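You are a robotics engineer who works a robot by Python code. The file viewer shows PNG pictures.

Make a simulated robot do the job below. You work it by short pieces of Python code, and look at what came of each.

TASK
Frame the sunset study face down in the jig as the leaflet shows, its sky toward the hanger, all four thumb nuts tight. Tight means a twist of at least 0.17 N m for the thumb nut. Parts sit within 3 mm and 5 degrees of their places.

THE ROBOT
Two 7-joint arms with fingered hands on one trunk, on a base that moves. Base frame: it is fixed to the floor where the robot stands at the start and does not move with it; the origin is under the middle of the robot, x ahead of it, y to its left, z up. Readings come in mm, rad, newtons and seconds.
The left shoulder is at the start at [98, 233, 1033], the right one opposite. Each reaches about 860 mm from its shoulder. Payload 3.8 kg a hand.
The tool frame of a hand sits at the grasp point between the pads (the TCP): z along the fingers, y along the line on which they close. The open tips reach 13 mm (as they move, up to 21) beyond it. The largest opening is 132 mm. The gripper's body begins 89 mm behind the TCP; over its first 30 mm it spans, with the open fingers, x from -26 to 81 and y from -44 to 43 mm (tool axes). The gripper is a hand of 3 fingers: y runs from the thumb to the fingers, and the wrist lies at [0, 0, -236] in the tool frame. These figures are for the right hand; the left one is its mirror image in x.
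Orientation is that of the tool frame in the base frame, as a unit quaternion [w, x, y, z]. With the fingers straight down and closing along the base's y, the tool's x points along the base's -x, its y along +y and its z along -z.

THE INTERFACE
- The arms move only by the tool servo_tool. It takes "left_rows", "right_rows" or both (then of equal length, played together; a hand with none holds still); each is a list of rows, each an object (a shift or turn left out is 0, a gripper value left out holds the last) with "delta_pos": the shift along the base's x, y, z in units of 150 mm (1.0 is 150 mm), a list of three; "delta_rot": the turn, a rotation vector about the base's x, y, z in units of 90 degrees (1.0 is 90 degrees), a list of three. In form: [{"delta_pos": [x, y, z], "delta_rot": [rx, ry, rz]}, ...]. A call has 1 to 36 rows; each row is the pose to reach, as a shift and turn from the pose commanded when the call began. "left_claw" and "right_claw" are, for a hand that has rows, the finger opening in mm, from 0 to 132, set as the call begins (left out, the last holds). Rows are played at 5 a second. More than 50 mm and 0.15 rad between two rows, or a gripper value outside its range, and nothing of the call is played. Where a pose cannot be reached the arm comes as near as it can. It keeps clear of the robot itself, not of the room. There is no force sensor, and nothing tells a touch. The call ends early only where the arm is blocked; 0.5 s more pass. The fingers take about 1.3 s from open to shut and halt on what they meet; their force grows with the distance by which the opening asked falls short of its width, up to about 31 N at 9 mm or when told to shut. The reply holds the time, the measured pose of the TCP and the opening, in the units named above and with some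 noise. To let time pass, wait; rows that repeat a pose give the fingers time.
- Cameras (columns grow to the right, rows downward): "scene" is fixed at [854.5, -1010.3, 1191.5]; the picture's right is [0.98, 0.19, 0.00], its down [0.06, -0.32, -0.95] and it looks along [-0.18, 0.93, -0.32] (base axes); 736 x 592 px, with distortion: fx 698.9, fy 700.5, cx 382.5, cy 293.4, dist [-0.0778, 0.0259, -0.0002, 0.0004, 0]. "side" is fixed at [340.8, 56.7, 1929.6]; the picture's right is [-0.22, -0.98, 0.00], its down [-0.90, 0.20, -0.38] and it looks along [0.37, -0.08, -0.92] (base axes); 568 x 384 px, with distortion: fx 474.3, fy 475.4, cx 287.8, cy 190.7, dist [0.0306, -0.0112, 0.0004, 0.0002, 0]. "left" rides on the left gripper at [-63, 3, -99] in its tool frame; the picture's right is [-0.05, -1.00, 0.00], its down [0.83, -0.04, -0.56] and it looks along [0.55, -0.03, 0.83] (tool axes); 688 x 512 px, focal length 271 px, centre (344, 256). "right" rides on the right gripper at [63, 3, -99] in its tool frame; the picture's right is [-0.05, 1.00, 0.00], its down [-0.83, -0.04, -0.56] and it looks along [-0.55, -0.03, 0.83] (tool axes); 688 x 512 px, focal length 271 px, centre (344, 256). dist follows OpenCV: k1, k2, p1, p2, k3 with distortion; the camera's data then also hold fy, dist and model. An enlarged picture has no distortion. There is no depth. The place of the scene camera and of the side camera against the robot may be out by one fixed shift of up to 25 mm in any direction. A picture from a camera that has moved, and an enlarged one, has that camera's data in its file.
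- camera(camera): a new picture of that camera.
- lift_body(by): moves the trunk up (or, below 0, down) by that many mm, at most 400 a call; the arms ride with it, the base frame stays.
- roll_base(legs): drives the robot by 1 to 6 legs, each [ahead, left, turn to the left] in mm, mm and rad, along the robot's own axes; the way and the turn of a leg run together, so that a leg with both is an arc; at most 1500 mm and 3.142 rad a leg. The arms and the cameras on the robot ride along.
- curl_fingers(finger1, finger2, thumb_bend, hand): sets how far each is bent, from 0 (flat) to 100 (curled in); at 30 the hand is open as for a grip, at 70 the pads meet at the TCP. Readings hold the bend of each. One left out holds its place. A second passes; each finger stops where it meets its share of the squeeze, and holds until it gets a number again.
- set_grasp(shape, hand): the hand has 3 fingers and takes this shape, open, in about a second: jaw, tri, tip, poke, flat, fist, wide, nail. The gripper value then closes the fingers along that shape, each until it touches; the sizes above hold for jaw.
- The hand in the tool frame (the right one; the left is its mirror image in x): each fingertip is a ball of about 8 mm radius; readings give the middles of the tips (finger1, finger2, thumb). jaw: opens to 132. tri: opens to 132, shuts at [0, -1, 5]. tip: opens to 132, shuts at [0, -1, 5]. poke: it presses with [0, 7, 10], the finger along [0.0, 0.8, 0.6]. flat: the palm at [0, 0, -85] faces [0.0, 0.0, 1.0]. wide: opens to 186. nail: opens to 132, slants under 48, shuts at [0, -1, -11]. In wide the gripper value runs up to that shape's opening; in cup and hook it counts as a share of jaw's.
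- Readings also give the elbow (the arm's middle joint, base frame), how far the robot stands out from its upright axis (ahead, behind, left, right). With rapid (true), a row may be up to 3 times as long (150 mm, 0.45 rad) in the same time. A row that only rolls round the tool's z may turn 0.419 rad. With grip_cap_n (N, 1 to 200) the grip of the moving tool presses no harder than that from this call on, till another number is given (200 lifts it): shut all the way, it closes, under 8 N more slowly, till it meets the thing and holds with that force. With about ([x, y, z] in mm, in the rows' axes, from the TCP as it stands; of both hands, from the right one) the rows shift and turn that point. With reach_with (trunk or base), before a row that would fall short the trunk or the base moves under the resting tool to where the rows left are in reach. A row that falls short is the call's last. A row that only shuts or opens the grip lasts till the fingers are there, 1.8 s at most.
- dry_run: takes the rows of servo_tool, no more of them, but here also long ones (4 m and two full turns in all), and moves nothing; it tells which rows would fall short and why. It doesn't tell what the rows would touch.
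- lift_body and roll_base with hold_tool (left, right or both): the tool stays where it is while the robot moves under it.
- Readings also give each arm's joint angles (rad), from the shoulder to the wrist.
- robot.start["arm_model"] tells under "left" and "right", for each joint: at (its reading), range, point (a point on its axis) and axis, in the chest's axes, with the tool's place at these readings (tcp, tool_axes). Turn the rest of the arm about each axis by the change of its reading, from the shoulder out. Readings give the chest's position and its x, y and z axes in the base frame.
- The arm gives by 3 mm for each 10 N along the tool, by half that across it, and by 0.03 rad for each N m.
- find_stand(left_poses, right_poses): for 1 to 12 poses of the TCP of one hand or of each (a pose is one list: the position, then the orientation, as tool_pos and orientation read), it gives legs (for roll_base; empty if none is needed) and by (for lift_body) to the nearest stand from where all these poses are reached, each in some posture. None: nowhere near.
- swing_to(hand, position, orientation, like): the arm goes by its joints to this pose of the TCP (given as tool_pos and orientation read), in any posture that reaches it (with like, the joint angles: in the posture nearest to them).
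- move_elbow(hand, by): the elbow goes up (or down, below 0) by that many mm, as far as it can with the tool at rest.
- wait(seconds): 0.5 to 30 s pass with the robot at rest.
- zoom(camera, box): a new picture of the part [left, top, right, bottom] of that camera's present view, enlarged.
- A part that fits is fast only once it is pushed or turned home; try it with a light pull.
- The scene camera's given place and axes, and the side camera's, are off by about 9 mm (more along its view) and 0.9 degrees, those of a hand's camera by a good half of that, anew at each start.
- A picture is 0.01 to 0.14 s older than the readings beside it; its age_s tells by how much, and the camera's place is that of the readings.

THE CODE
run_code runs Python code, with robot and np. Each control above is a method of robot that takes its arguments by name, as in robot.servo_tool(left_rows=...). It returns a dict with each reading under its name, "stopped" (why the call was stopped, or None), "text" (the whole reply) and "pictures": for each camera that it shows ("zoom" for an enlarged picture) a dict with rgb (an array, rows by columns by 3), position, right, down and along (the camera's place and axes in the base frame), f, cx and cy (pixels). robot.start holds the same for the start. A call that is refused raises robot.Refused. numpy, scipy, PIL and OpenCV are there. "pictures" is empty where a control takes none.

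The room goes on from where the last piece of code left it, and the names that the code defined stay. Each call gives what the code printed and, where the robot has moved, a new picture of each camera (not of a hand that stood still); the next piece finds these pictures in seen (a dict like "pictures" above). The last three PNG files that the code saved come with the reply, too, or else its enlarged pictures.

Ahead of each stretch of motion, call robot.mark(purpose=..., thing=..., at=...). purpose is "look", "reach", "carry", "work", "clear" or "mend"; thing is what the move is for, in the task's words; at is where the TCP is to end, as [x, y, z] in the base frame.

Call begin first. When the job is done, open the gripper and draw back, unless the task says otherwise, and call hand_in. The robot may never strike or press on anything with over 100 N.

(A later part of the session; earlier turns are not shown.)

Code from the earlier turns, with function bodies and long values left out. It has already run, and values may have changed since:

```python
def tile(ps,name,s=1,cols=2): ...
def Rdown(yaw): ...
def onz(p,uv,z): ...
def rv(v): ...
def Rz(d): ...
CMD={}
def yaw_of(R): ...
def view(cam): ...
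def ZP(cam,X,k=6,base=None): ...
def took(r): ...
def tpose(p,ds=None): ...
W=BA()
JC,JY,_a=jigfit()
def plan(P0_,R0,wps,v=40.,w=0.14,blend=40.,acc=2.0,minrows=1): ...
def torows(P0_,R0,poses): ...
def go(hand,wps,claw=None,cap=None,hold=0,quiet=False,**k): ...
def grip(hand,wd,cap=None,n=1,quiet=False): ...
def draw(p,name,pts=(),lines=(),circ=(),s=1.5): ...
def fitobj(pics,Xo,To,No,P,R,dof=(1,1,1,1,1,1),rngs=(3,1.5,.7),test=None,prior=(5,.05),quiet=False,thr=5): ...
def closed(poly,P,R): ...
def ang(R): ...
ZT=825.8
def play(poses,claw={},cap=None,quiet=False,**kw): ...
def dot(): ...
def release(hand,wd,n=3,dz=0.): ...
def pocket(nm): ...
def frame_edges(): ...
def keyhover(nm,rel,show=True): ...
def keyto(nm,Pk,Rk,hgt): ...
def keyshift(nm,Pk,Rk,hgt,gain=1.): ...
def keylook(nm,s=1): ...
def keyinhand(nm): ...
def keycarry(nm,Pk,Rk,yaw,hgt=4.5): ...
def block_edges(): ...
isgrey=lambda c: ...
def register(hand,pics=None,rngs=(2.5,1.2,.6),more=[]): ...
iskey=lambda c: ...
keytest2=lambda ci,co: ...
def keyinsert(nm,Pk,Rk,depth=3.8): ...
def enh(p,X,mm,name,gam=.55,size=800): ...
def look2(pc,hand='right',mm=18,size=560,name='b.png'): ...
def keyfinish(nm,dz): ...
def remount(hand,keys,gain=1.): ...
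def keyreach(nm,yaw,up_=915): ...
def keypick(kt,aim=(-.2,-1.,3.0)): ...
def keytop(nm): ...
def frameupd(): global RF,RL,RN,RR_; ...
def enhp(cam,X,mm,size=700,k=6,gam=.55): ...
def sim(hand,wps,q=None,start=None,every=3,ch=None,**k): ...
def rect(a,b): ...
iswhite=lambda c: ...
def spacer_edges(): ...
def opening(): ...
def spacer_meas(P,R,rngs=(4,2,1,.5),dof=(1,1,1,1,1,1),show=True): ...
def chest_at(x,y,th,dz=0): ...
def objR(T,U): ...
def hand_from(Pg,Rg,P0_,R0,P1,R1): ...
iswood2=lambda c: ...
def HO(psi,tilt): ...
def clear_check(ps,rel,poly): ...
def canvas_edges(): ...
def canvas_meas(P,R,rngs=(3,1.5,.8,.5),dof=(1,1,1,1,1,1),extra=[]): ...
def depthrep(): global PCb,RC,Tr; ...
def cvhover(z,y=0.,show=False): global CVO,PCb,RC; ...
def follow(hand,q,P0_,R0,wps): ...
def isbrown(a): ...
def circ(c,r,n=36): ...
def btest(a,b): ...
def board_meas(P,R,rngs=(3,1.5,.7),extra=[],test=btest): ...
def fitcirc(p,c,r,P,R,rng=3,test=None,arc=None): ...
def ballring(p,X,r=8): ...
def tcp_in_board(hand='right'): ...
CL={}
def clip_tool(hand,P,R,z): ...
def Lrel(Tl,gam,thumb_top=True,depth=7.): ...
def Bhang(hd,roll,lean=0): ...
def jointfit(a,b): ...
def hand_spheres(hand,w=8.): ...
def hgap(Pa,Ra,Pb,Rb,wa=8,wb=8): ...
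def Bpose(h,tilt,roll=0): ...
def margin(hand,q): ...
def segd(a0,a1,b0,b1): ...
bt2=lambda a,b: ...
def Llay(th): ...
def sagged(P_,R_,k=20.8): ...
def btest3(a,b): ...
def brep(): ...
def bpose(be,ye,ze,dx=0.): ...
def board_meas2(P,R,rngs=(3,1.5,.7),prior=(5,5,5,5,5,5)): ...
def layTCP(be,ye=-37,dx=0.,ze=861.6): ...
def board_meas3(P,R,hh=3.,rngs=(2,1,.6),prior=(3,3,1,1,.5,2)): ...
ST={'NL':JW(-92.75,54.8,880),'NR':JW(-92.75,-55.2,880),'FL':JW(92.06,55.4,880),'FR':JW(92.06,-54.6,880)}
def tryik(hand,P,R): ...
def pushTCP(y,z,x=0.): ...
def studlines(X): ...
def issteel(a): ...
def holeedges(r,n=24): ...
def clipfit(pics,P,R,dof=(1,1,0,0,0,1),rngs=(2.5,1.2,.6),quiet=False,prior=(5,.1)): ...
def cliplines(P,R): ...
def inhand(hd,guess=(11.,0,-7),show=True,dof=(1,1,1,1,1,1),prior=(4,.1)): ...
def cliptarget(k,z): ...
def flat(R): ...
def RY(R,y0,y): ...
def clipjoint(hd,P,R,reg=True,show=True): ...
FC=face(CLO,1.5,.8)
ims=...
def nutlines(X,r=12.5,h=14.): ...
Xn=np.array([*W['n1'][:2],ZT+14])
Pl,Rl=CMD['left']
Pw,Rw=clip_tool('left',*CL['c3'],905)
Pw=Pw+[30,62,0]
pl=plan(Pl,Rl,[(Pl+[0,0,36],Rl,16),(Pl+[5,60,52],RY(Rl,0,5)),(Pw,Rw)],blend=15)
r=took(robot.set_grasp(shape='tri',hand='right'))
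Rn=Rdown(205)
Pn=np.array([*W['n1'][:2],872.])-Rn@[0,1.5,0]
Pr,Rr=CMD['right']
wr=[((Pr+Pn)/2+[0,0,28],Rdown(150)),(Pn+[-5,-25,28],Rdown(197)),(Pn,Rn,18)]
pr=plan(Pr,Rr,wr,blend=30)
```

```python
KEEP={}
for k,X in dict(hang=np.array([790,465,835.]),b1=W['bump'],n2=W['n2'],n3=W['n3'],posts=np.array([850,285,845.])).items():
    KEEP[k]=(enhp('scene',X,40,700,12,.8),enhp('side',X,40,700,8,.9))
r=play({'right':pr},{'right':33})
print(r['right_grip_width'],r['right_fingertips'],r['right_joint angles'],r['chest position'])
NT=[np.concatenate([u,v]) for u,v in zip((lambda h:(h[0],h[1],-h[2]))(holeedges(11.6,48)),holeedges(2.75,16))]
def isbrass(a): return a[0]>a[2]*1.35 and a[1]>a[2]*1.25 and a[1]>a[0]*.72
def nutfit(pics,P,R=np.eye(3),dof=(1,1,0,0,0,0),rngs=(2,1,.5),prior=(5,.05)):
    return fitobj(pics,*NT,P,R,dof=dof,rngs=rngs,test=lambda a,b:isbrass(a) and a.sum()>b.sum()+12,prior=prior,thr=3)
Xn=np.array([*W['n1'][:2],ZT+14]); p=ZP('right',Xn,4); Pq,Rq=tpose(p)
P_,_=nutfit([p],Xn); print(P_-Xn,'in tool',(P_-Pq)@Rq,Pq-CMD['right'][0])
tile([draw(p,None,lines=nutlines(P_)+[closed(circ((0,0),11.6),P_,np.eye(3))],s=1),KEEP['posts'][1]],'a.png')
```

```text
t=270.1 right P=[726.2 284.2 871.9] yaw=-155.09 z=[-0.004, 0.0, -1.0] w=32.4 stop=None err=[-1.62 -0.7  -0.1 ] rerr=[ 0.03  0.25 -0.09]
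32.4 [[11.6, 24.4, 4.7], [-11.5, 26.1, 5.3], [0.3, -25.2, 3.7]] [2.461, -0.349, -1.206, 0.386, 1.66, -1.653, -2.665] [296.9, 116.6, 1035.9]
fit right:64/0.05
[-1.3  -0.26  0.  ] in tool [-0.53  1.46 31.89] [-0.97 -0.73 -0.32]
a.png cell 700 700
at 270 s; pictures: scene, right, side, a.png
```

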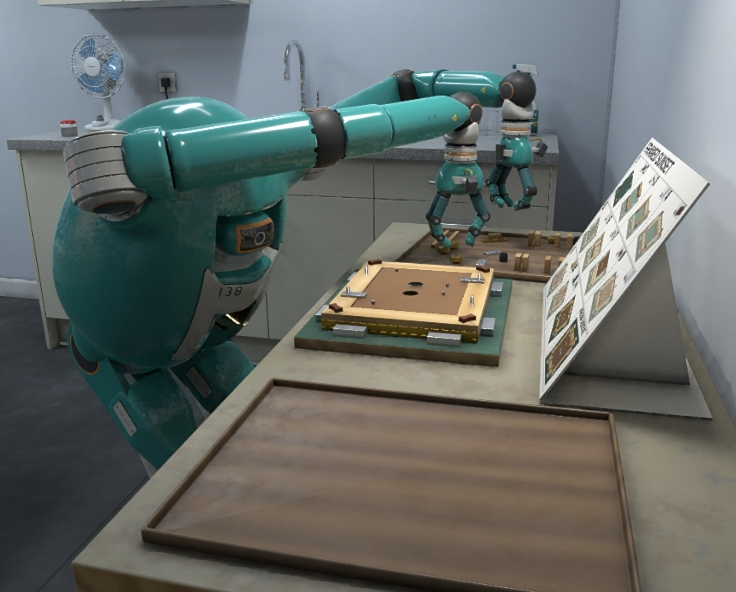

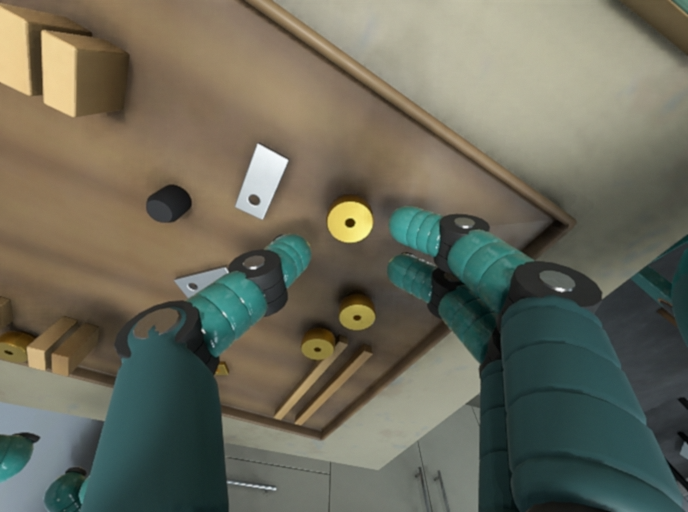

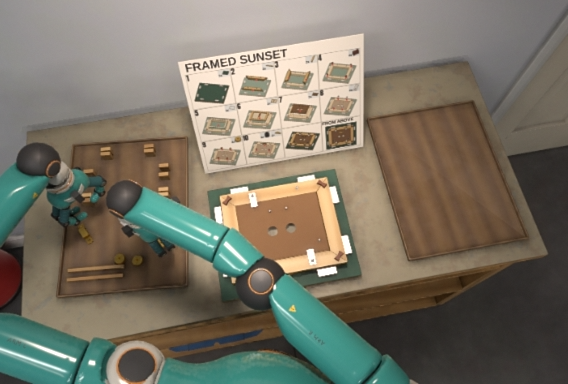

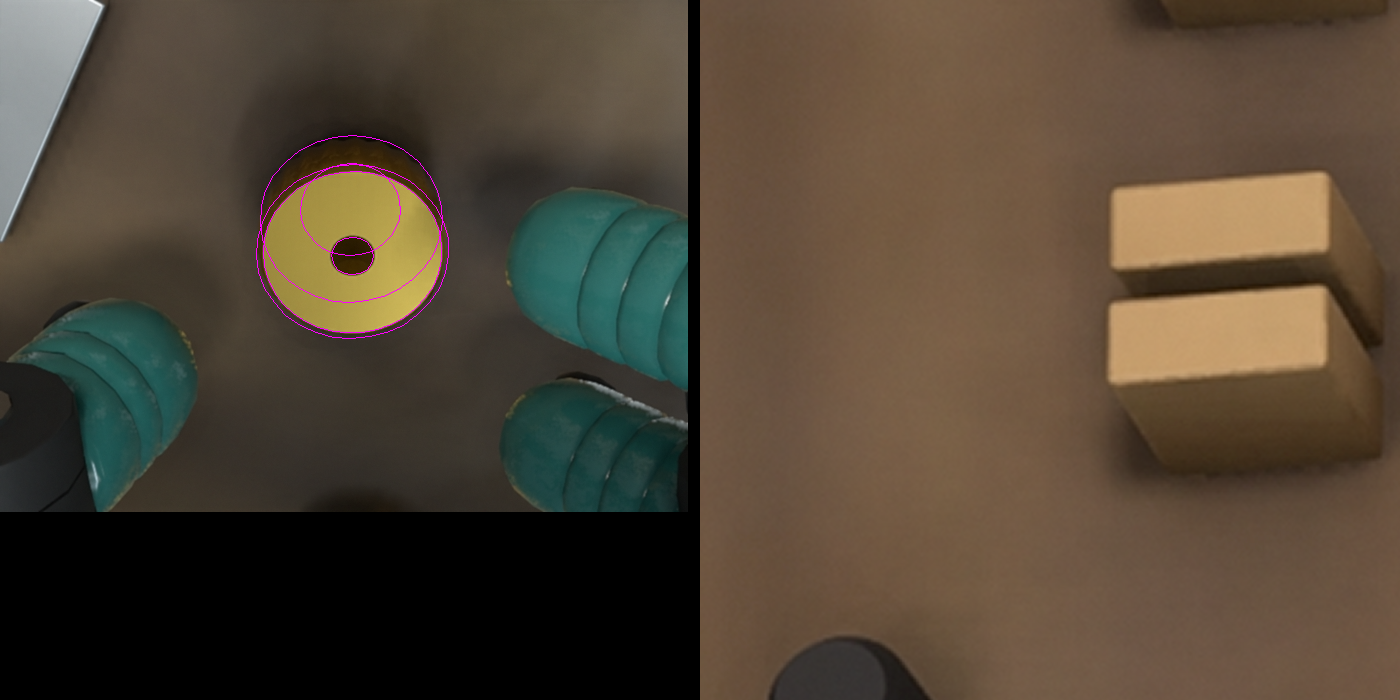

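```python
print([onz(KEEP['posts'][1],uv,z) for uv,z in(((408,383),855.8),((627,366),855.8),((465,472),825.8))])
Pr,Rr=CMD['right']; Tr=Pr+Rr@[-0.4,0,30.7]
r=go('right',[(Tr+[0,0,6],Rr,12),(Tr,Rr,4)],blend=3)
print(r['right_fingertips'])
r=grip('right',0,9,5)
def nut_inhand(hd,z=1.2,fixz=False):
    p0=view(hd); Pq,Rq=tpose(p0); P0=Pq+Rq@[0,1.5,z]; R0=Rq@np.diag([1,-1,-1.]); p=ZP(hd,P0,3.5,p0)
    P_,R_=nutfit([p],P0,R0,dof=(1,1,0 if fixz else 1,0,0,0) if fixz else (1,1,1,1,1,0),rngs=(3,1.5,.7,.4),prior=(4,.05))
    print(hd,'nut top in tool',(P_-Pq)@Rq,'tilt',np.degrees(R_[:,2]@Rq)[:2]); L=[closed(circ((0,0),11.6),P_,R_),closed(circ((0,0),2.75,16),P_,R_)]
    return P_,R_,draw(p,None,lines=L,s=1)
a=nut_inhand('right'); tile([a[2],enhp('scene',Xn-[0,0,5],30,600,14,.7)],'a.png')
```

```text
[array([839.71, 277.01, 855.8 ]), array([836.59, 253.48, 855.8 ]), array([841.52, 278.03, 825.8 ])]
t=271.5 right P=[725.9 285.4 839.8] yaw=-155.09 z=[-0.004, 0.0, -1.0] w=32.4 stop=None err=[-1.76  0.13 -1.5 ] rerr=[ 0.03  0.25 -0.09]
[[11.6, 24.4, 4.7], [-11.5, 26.1, 5.3], [0.3, -25.2, 3.7]]
t=273.5 right P=[727.9 284.3 840.2] yaw=-155.09 z=[-0.004, 0.0, -1.0] w=17.6 stop=None err=[ 0.24 -0.97 -1.1 ] rerr=[ 0.03  0.25 -0.09]
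  tips [[12.2, 16.8, 4.9], [-12.4, 17.6, 5.6], [-0.2, -16.5, 4.6]] [65.0, 65.0, 65.0]
fit right:63/0.01
right nut top in tool [-0.12  3.72  0.36] tilt [0.39 1.22]
a.png cell 688 600
at 274 s; pictures: scene, right, side, a.png
```

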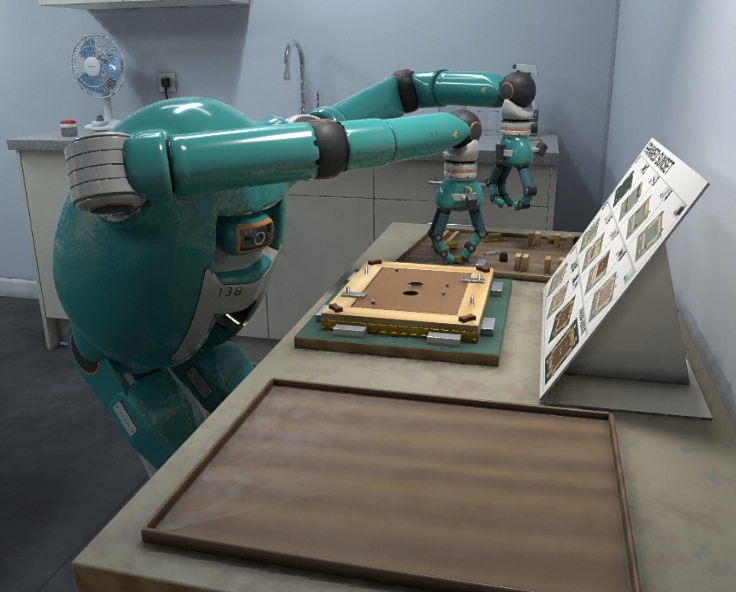

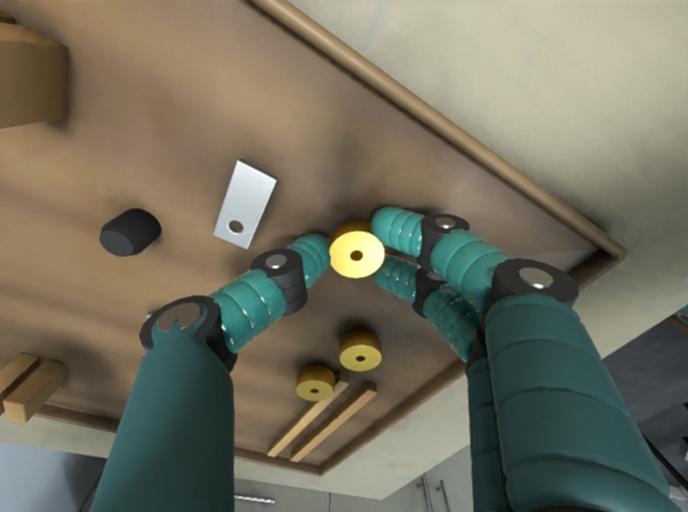

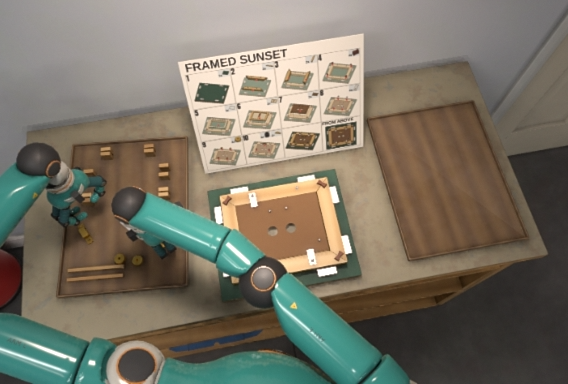

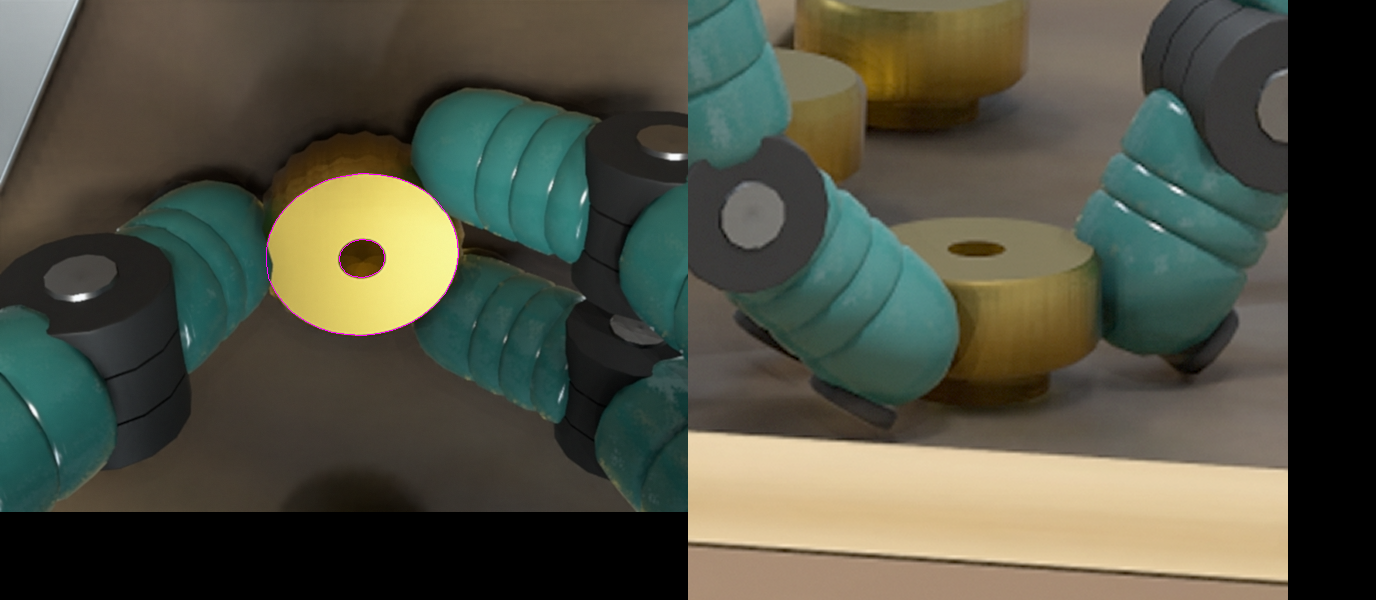

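```python
Pr,Rr=CMD['right']; PW=np.array([572,-185,935.])
wr=[(Pr+[0,0,30],Rr,14),(Pr+[-15,-40,75],Rr),(PW,Rdown(215))]
pr=plan(Pr,Rr,wr,v=34,blend=25); sim('right',wr,v=34,blend=25,every=6)
Pc,Rc=clip_tool('left',*CL['c3'],852); Pc=Pc+Rc@[0.5,4.5,0]
pl=[CMD['left']]*5+plan(*CMD['left'],[(Pc+[3,6,18],Rc),(Pc,Rc,14)],v=16,blend=15)
print(len(pr),len(pl),min(hgap(*pl[min(i,len(pl)-1)],*pr[i],26,20)[0] for i in range(len(pr))))
robot.mark(purpose='carry',thing='thumb nut',at=PW.tolist())
r=play({'left':pl,'right':pr},{'left':27})
a=nut_inhand('right')
p=ZP('left',CL['c3'][0]+CL['c3'][1]@[9.6,0,0],3.5); P_,R_=clipfit([p],*CL['c3'],dof=(1,1,0,0,0,1)); Pq,Rq=tpose(p)
print('seen-fixed',P_-CL['c3'][0],ang(R_)[0]-ang(CL['c3'][1])[0],'in tool',(P_-Pq)@Rq,'tool-cmd',Pq-CMD['left'][0],r['left_fingertips'])
tile([a[2],draw(p,None,lines=cliplines(P_,R_),s=1)],'a.png')
```

```text
0 [ 2.39 -0.33 -1.23  0.47  1.62 -1.61 -2.62] 0.0 [ 533.05   58.54 1066.93]
6 [ 2.31  0.21 -1.15  1.33  1.69 -1.74 -2.31] 0.0 [ 581.21 -104.38 1101.6 ]
12 [ 2.11  0.8  -1.03  1.97  1.8  -1.81 -2.35] 0.0 [ 529.42 -297.02 1088.57]
18 [ 1.91  1.33 -0.87  2.17  1.9  -1.83 -2.75] 0.0 [ 395.38 -411.36 1087.32]
19 13 82.2
t=277.7 left P=[789.2 367.  849.9] yaw=128.43 z=[0.001, -0.004, -1.0] w=25.6 stop=None err=[-0.6  -0.38 -2.1 ] rerr=[-0.22 -0.08 -0.07]
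t=277.7 right P=[ 572.1 -184.9  934.7] yaw=-145.03 z=[-0.002, -0.004, -1.0] w=17.5 stop=None err=[ 0.1  0.1 -0.3] rerr=[-0.2   0.11 -0.03]
fit right:61/0.02
right nut top in tool [0.03 3.56 0.2 ] tilt [0.27 1.23]
fit left:92/0.11
seen-fixed [0.36 0.07 0.  ] 0.27035450945581374 in tool [-10.69  -4.62  20.55] tool-cmd [-0.14 -0.11 -1.65] [[-12.1, 20.9, -10.4], [12.2, 21.2, -10.6], [0.4, -23.0, -11.5]]
a.png cell 688 512
at 278 s; pictures: scene, right, left, side, a.png
```

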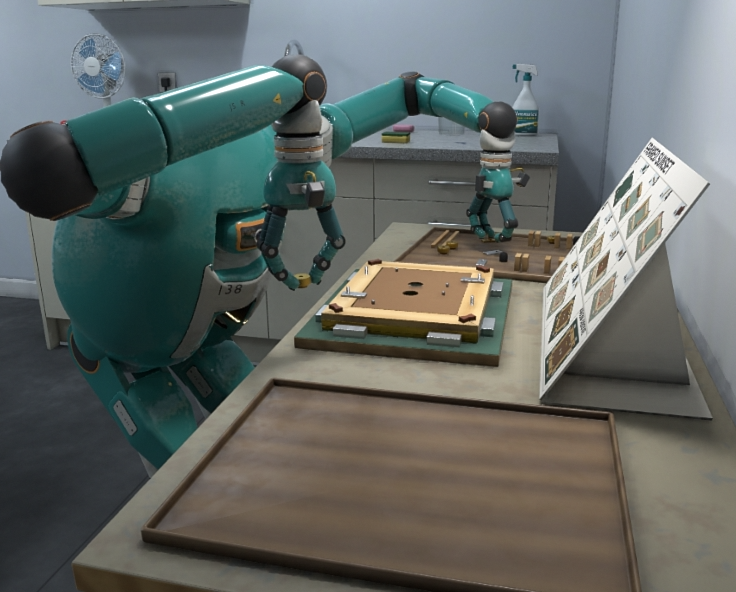

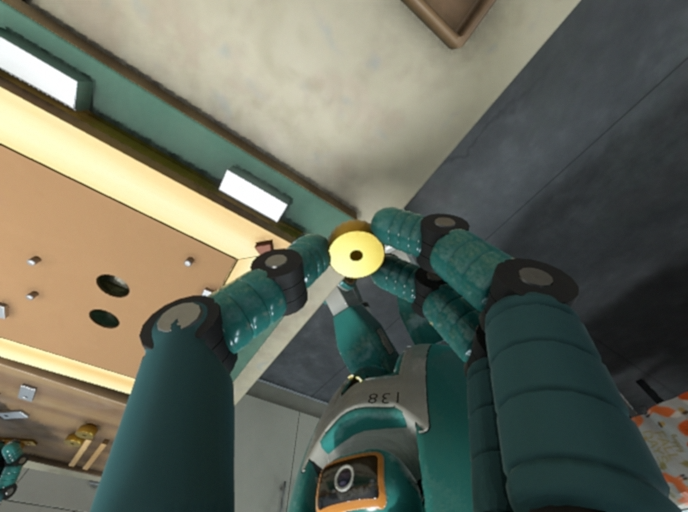

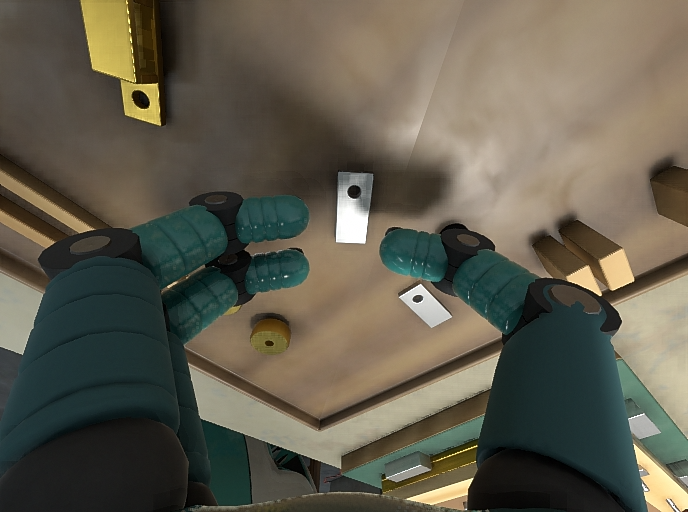

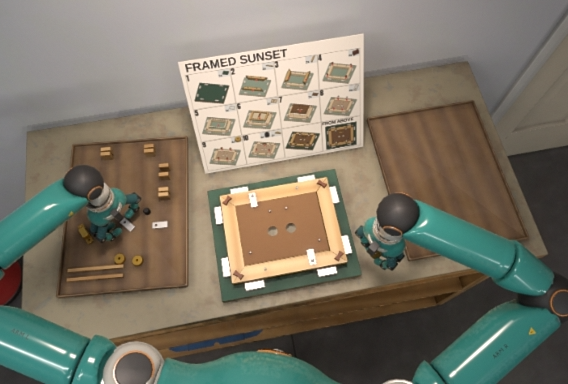

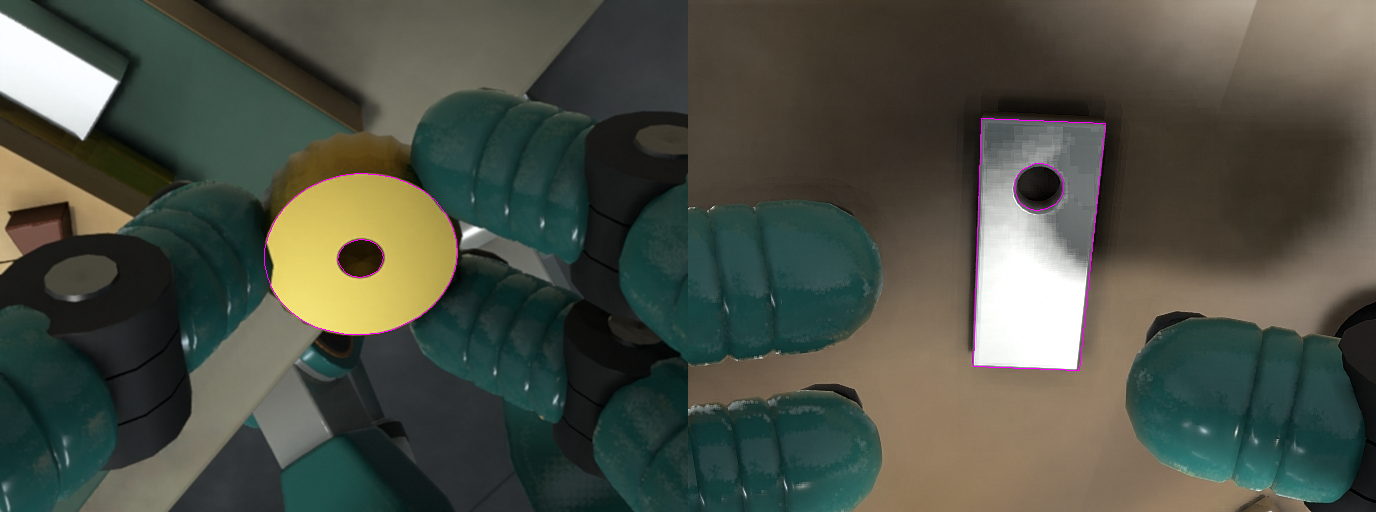

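```python
Pl,Rl=CMD['left']; Tl=Pl+Rl@[-1.2,1.6,28.4]; Rt=Rl@rv(np.radians([-3,0,0]))
robot.mark(purpose='reach',thing='clip',at=Tl.tolist())
r=go('left',[(Tl+[0,0,7],Rt,12),(Tl,Rt,3.5)],blend=4,claw=24)
print(r['left_fingertips'])
r=grip('left',0,5,6)
b=inhand('left',(9.5,-2,-7.5))
robot.mark(purpose='carry',thing='clip',at=(ST['NL']+[10,0,-17]).tolist())
r=play({'left':[(CMD['left'][0]+[0,0,dz],CMD['left'][1]) for dz in(6,14,22)]})
print(r['left_fingertips'])
b2=inhand('left',(9.5,-2,-6.5))
tile([b[2],b2[2],enhp('scene',CMD['left'][0]+[0,0,6],30,600,12,.7),enhp('side',W['bump'],30,600,8,.9)],'a.png')
```

```text
t=279.1 left P=[789.5 368.  823.1] yaw=128.33 z=[-0.027, 0.041, -0.999] w=24.5 stop=None err=[-0.25 -1.37 -0.5 ] rerr=[ 0.02 -0.31 -0.19]
[[-11.6, 19.8, -10.6], [12.2, 21.2, -10.6], [0.1, -20.2, -11.7]]
t=281.0 left P=[788.7 368.7 823.5] yaw=128.18 z=[-0.025, 0.042, -0.999] w=9.8 stop=None err=[-1.05 -0.67 -0.1 ] rerr=[ 0.05 -0.41 -0.33]
  tips [[-11.5, 10.9, -10.6], [11.6, 11.6, -11.1], [0.3, -16.3, -12.8]] [73.0, 73.0, 55.0]
fit left:55/0.03
left hole in tool [-9.16 -2.37 -5.68] rot [ 1.91 -0.85 -1.07]
t=282.0 left P=[788.6 367.6 844.6] yaw=128.06 z=[-0.035, 0.039, -0.999] w=9.2 stop=None err=[-1.15 -1.77 -1.  ] rerr=[-0.14  0.13 -0.43]
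[[-11.5, 10.9, -10.6], [11.4, 11.2, -10.7], [0.3, -16.3, -12.8]]
fit left:57/0.07
left hole in tool [-8.65 -3.03 -4.05] rot [-2.41 -1.73 -1.4 ]
a.png cell 688 600
at 282 s; pictures: scene, left, side, a.png
```

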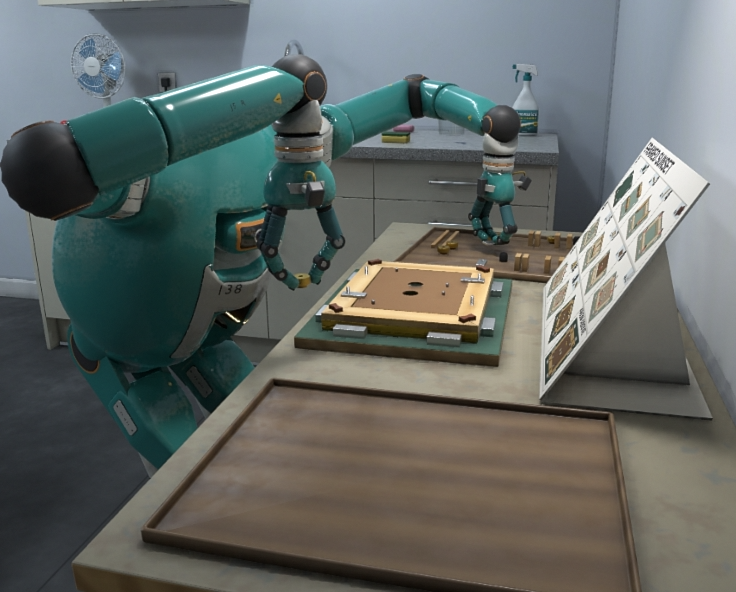

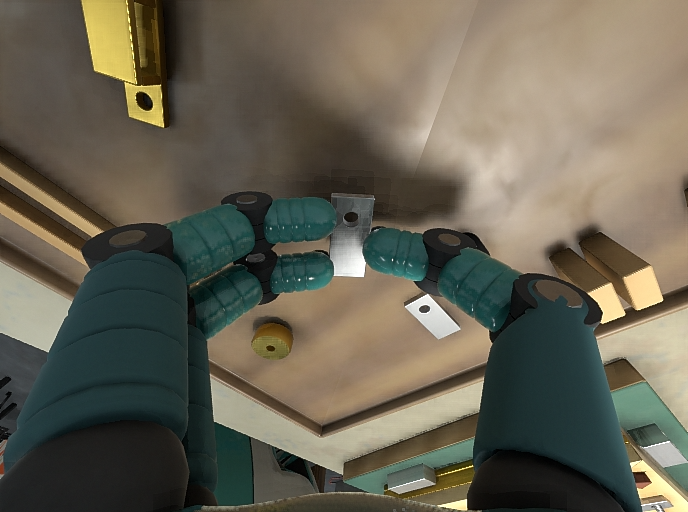

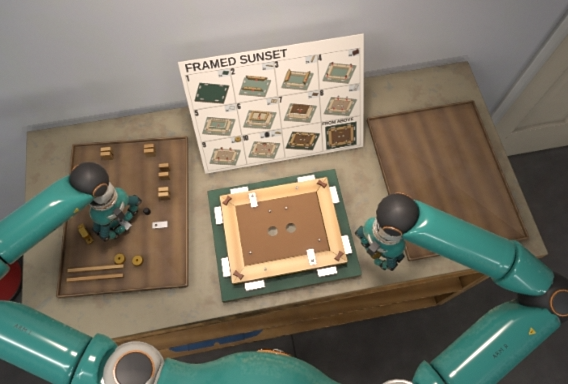

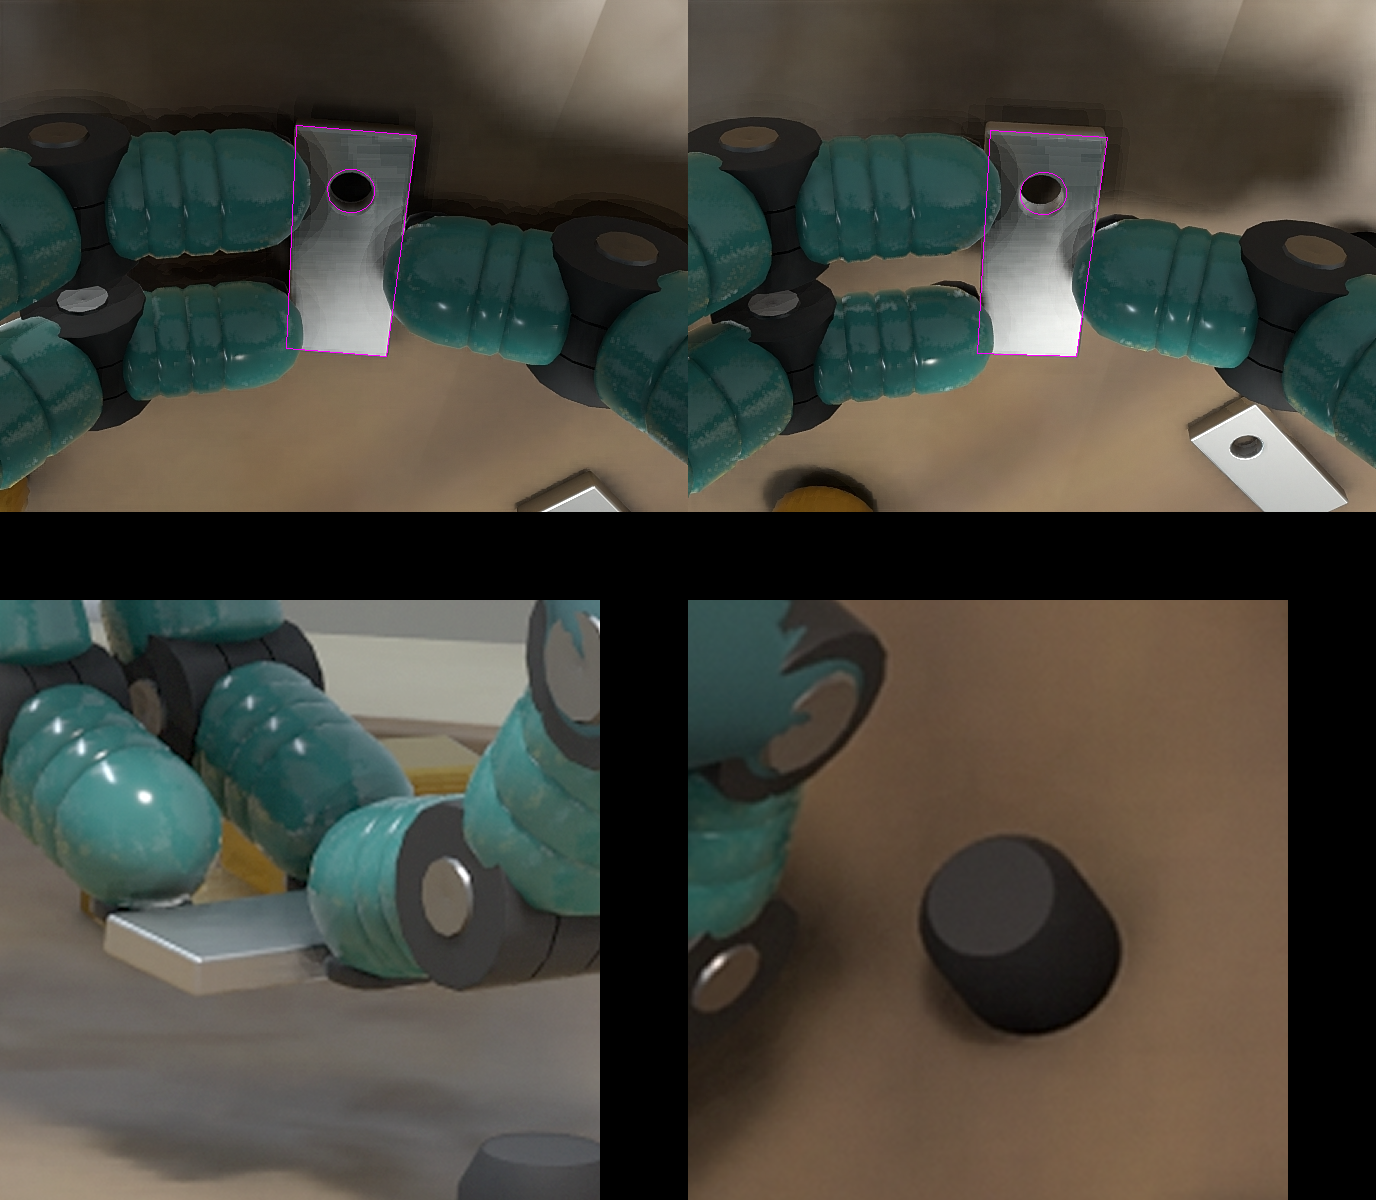

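```python
def carry_clip(k,hole,dyaw,y0,y1,z=887.5,up=50):
    Pl,Rl=CMD['left']; Rt=Rz(y1-y0)@Rl
    Pt=np.array([*ST[k][:2],z])-Rt@np.array(hole)
    n=5; wl=[(Pl+(Pt-Pl)*[.06,.06,0]+[0,0,up],RY(Rl,0,(y1-y0)*.1))]
    for f in(.35,.65): wl.append((np.array([*(Pl+(Pt-Pl)*f)[:2],Pt[2]+30]),RY(Rl,0,(y1-y0)*f)))
    wl+=[(np.array([*(Pl+(Pt-Pl)*.96)[:2],Pt[2]+22]),RY(Rl,0,(y1-y0)*.95)),(Pt,Rt,14)]
    return wl
y0=yaw_of(CMD['left'][1]); wl=carry_clip('NL',(-9.5,-2.6,-5.5),0,y0,-91.55+1.2+.9)
pl=plan(*CMD['left'],wl,v=34,w=.147,blend=30,acc=1.5); print(len(pl),min(hgap(*p_,*CMD['right'],26,20)[0] for p_ in pl))
t=robot.dry_run(left_rows=torows(*CMD['left'],pl))['text']; print(t)
if t.startswith('every row'):
    r=play({'left':pl}); print(r['left_fingertips'],r['left_joint angles'])
    register('left'); Pq,Rq=tpose(view('left')); print('tool-cmd',Pq-CMD['left'][0])
    P0=Pq+Rq@[-9.5,-2.6,-5.5]; P2,R2,im=clipjoint('left',P0,Rz(JY+.9),False)
    print('hole-stud',P2-ST['NL'],ang(R2),'in tool',(P2-Pq)@Rq); tile(im+[draw(enhp('side',P2,26,600,10,.9),None,lines=cliplines(P2,R2),s=1)],'a.png')
```

```text
28 151.2
every row is in reach
left fingertips at the last pose, as now bent (base frame): [[598.0, 41.0, 893.0], [622.0, 41.0, 893.0], [609.0, 68.0, 892.0]]
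t=288.0 left P=[609.   51.7 880.2] yaw=-89.65 z=[-0.002, -0.056, -0.998] w=8.5 stop=None err=[-1.43 -0.62 -1.94] rerr=[-0.21  0.12 -0.21]
[[-11.5, 10.9, -10.6], [11.4, 11.2, -10.7], [0.3, -16.3, -12.8]] [1.979, 0.902, -1.068, 2.229, -1.429, 1.665, -2.581]
fit left:82/0.02 left:65/0.09 left:86/0.06 left:160/0.11 left:17/0.05 left:24/0.03 left:49/0.20 left:34/0.08 x [ 0.82 -0.38  0.24  0.09  0.24  0.22]
tool-cmd [ 0.31 -1.01 -1.12]
fit left:65/0.04 scene:25/0.13 x [ 0.25 -0.13  0.34 -2.89  1.23  1.82 -4.49]
hole-stud [ 0.58 -1.12  7.55] [0.38 0.69 1.66] in tool [-9.25 -2.45 -5.83]
a.png cell 700 700
at 288 s; pictures: scene, left, side, a.png
```

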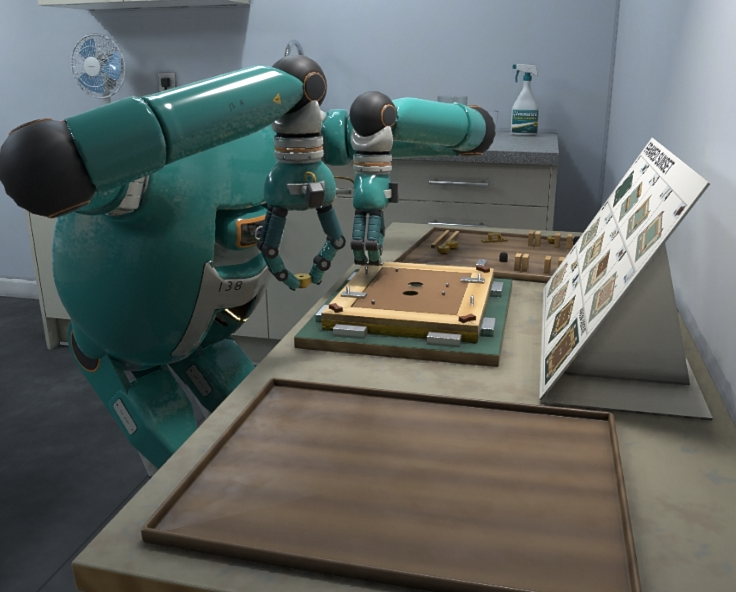

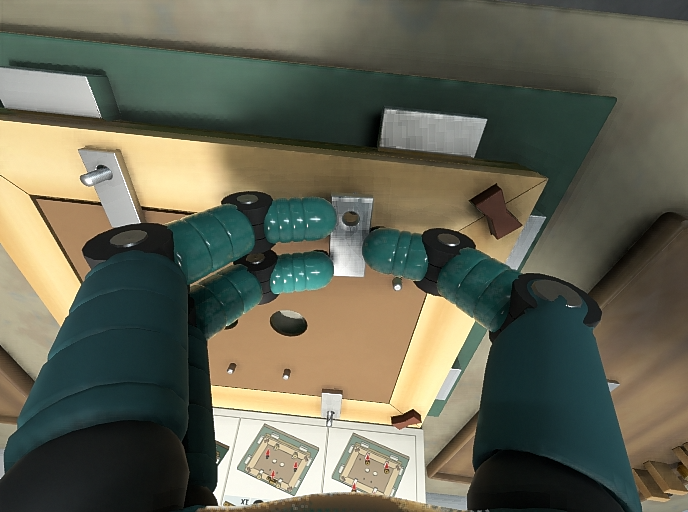

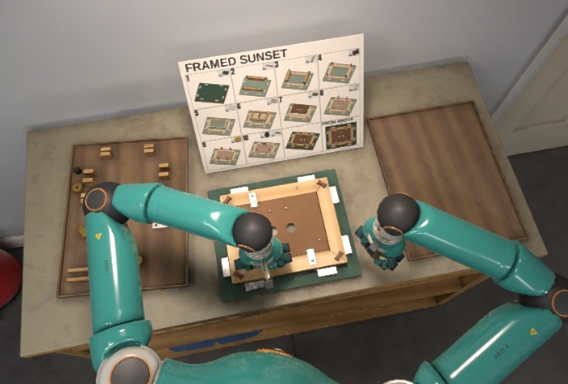

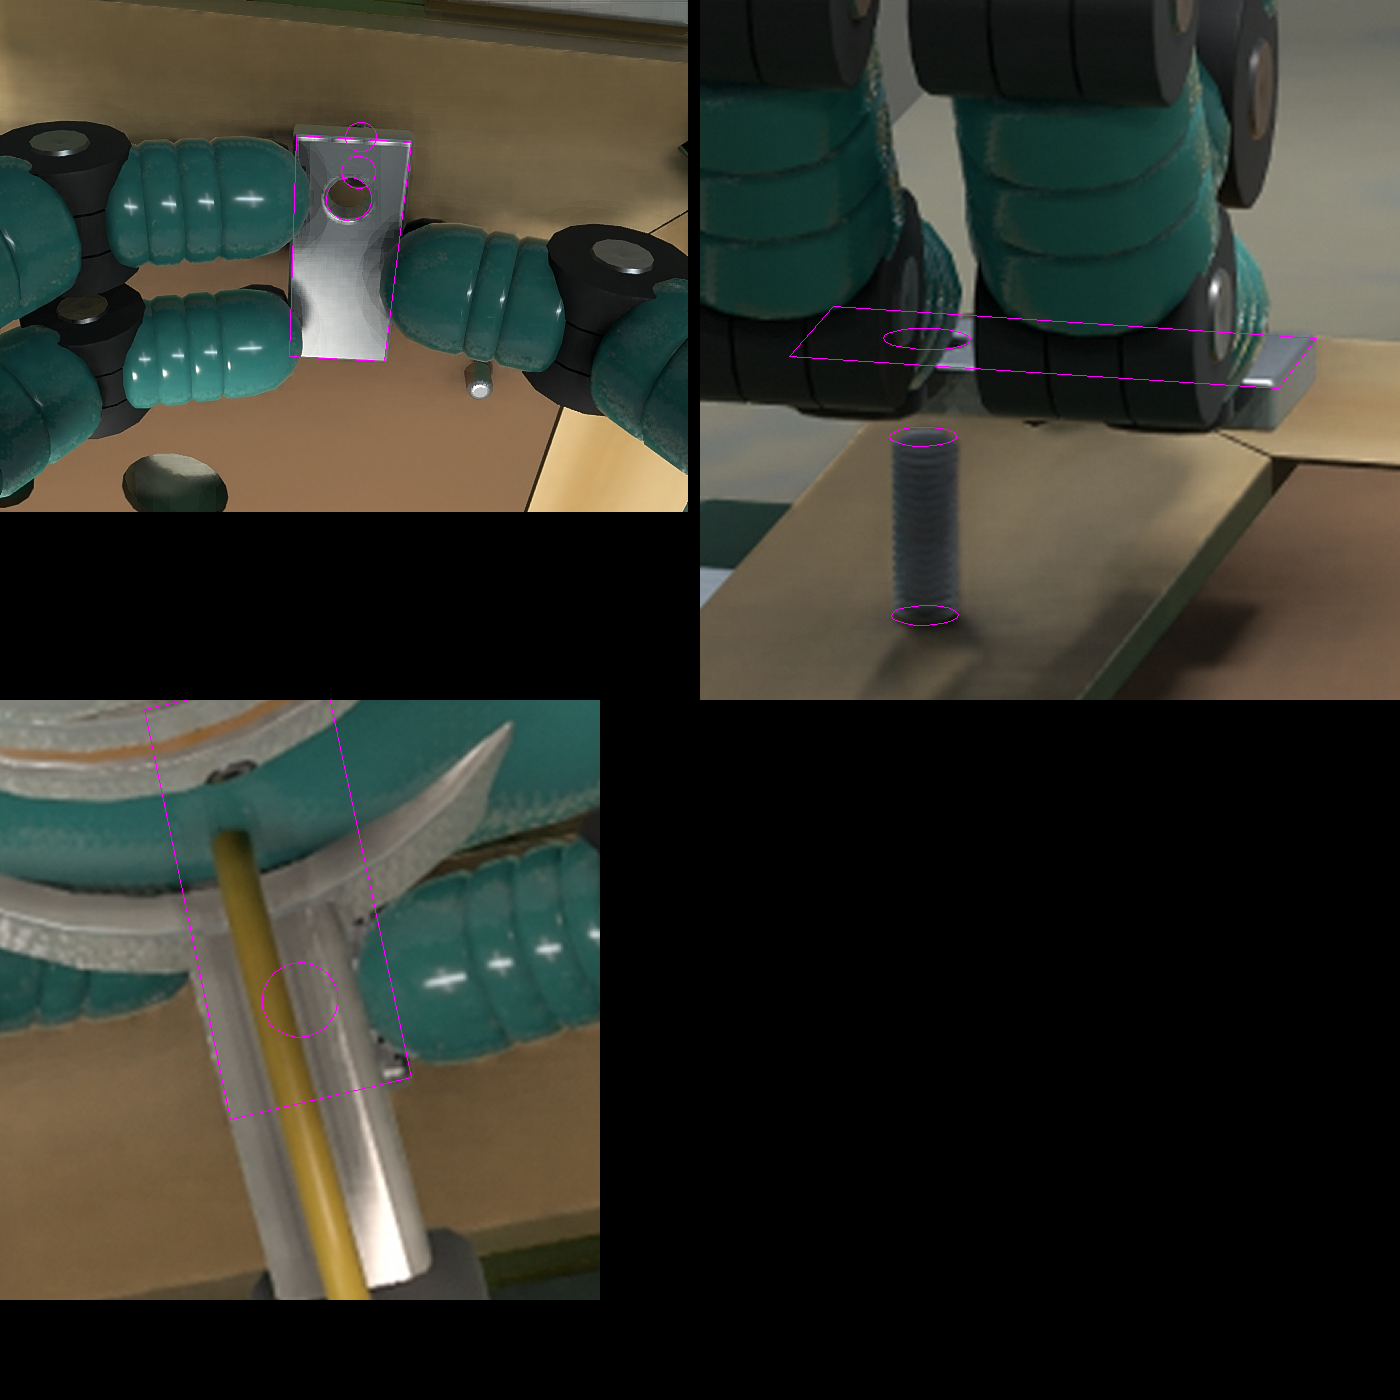

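```python
def thread(hd,off,depth=1.2):
    P_,R_=CMD[hd]; dz=off[2]-depth; n=max(4,int(np.ceil(dz/1.5)))
    ps=[(P_+[-off[0]*min(1,(i+1)/2),-off[1]*min(1,(i+1)/2),-dz*(i+.6)/(n-.4)],R_) for i in range(n)]
    return play({hd:ps})
r=thread('left',[.4,-1.12,7.55]); print(r['left_fingertips'])
tile([ZP('left',ST['NL'],4),enhp('scene',ST['NL']+[0,0,-2],25,600,16,.7)],'a.png')
```

```text
t=289.4 left P=[609.5  53.4 874.2] yaw=-89.54 z=[-0.002, -0.058, -0.998] w=8.5 stop=None err=[-0.53 -0.04 -1.59] rerr=[-0.32  0.12 -0.09]
[[-11.5, 10.9, -10.6], [11.4, 11.2, -10.7], [0.3, -16.3, -12.8]]
a.png cell 688 600
at 289 s; pictures: scene, left, side, a.png
```

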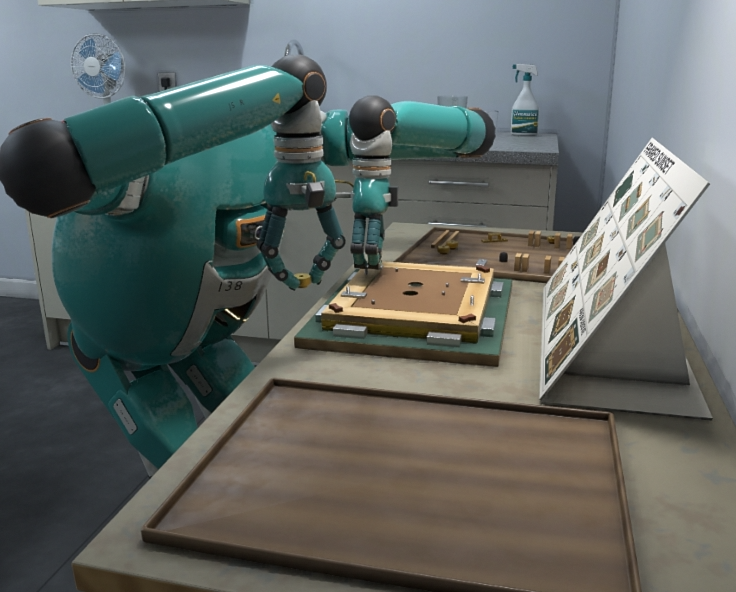

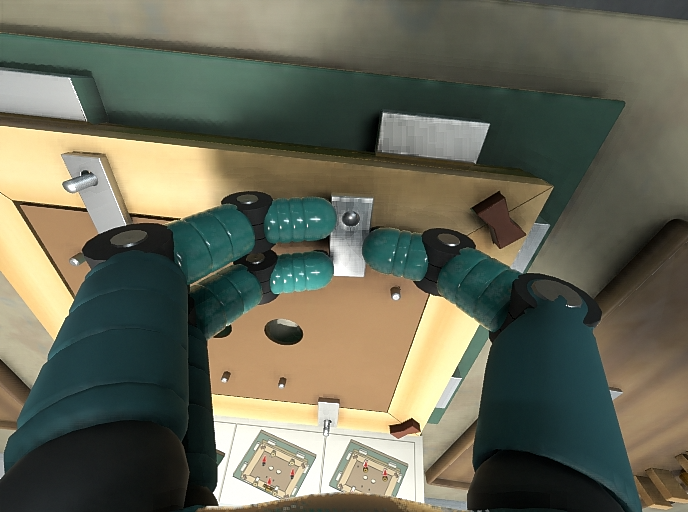

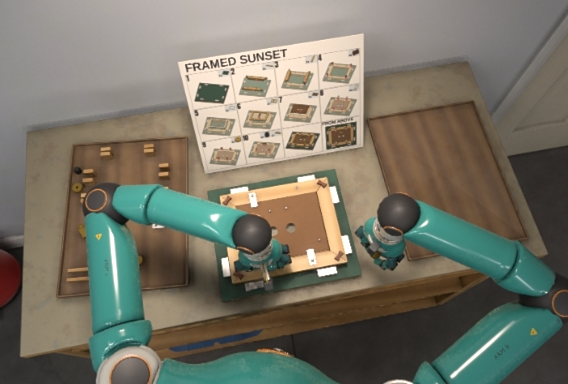

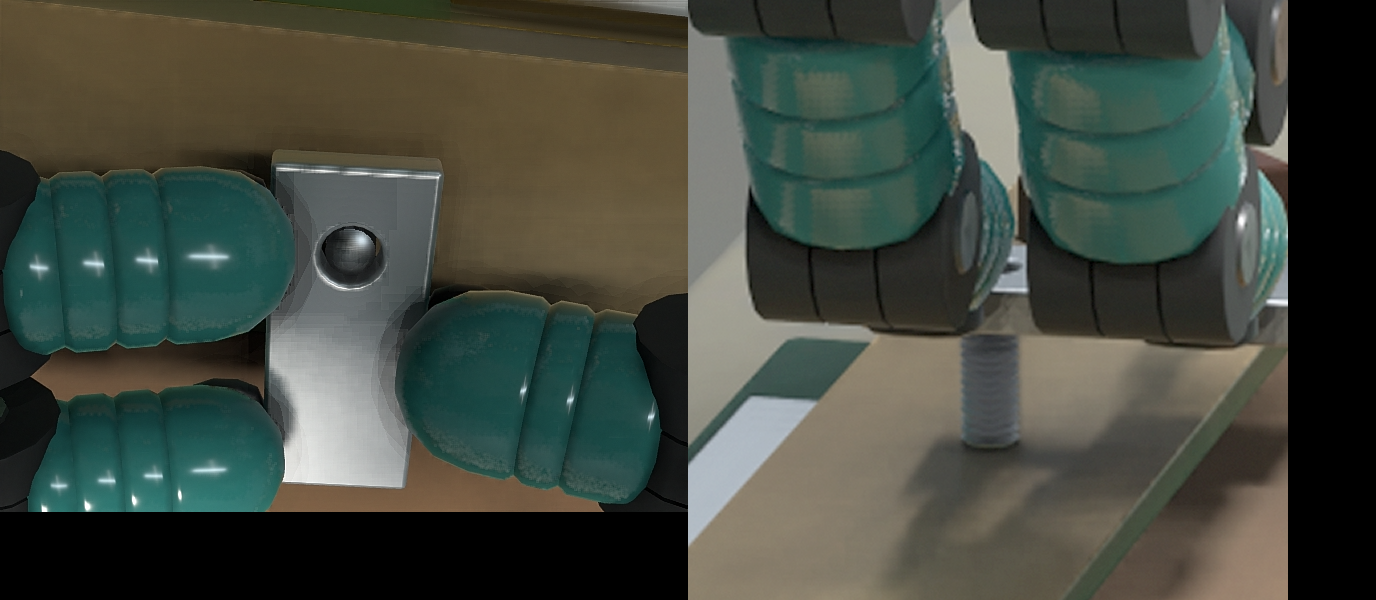

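```python
def seat(hd,k,dz,dyaw=0.):
    P_,R_=CMD[hd]; c=np.array([*ST[k][:2],0]); ps=[]
    for f in(.25,.55,.82,1): D=Rz(dyaw*f); ps.append((c+D@(P_-c)+[0,0,-dz*f],D@R_))
    return play({hd:ps})
seat('left','NL',11.3,-.8)
robot.mark(purpose='clear',thing='clip',at=(CMD['left'][0]+[0,0,35]).tolist())
release('left',25,3)
Pl,Rl=CMD['left']; y0=yaw_of(Rl)
Pc,Rc=clip_tool('left',*CL['c2'],852); Pc=Pc+Rc@[0,4,0]; Rc=Rc@rv(np.radians([-3,0,0])); y1=yaw_of(Rc)%360
wl=[(Pl+[0,0,32],Rl,14)]+[(np.array([*(Pl+(Pc-Pl)*f)[:2],z]),RY(Rl,0,(y1-y0)*g)) for f,g,z in((.1,.1,915),(.4,.4,920),(.7,.7,915),(.97,.97,885))]+[(Pc,Rc,16)]
pl=plan(Pl,Rl,wl,v=34,w=.25,blend=14); print(len(pl))
robot.mark(purpose='reach',thing='clip',at=[*Pc[:2],823.])
r=play({'left':pl},rapid=True)
p=ZP('left',CL['c2'][0]+CL['c2'][1]@[9.6,0,0],3.5); P_,R_=clipfit([p],*CL['c2'],dof=(1,1,0,0,0,1)); Pq,Rq=tpose(p)
print('seen-fixed',P_-CL['c2'][0],ang(R_)[0]-ang(CL['c2'][1])[0],'in tool',(P_-Pq)@Rq,'tool-cmd',Pq-CMD['left'][0],r['left_fingertips'])
def clipyaw(k,pics=None):
    P0,R0=cliptarget(k,868.85); pics=pics or [ZP('side',P0+R0@[10,0,0],10)]
    P1,R1=fitobj(pics,*FC,P0,R0,dof=(1,1,0,0,0,1),rngs=(2.5,1.2,.6),test=lambda a,b:a.min()>90 and a[2]>b[2]+15 and a[2]>.8*a[0],prior=(2,.1))
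    print(k,'off',(P1-P0).round(2)[:2],'yaw',round((ang(R1)[0]-ang(R0)[0]+180)%360-180,2)); return P1,R1,draw(pics[0],None,lines=cliplines(P1,R1),s=1)
tile([draw(p,None,lines=cliplines(P_,R_),s=1)]+[clipyaw(k)[2] for k in('NL','NR','FL')],'a.png')
```

```text
t=290.5 left P=[609.1  53.3 862.9] yaw=-90.46 z=[-0.002, -0.054, -0.999] w=8.7 stop=None err=[-0.9  -0.02 -1.59] rerr=[-0.09  0.1  -0.21]
open 23.6
24
t=297.3 left P=[770.4 286.4 850.8] yaw=173.19 z=[-0.053, 0.006, -0.999] w=23.6 stop=None err=[-0.81 -0.56 -1.2 ] rerr=[-0.01  0.08  0.12]
fit left:92/0.23
seen-fixed [ 0.25 -0.11  0.  ] -0.8432030797516745 in tool [-9.34 -5.88 21.2 ] tool-cmd [-0.42  0.31 -0.7 ] [[-12.0, 21.1, -9.7], [12.2, 20.4, -9.8], [-0.4, -21.8, -12.0]]
fit side:68/0.23
NL off [-0.07 -0.25] yaw 0.96
fit side:68/0.29
NR off [-0.99 -0.02] yaw 0.43
fit side:68/0.22
FL off [-0.73 -0.3 ] yaw 1.42
a.png cell 688 512
at 297 s; pictures: scene, left, side, a.png
```

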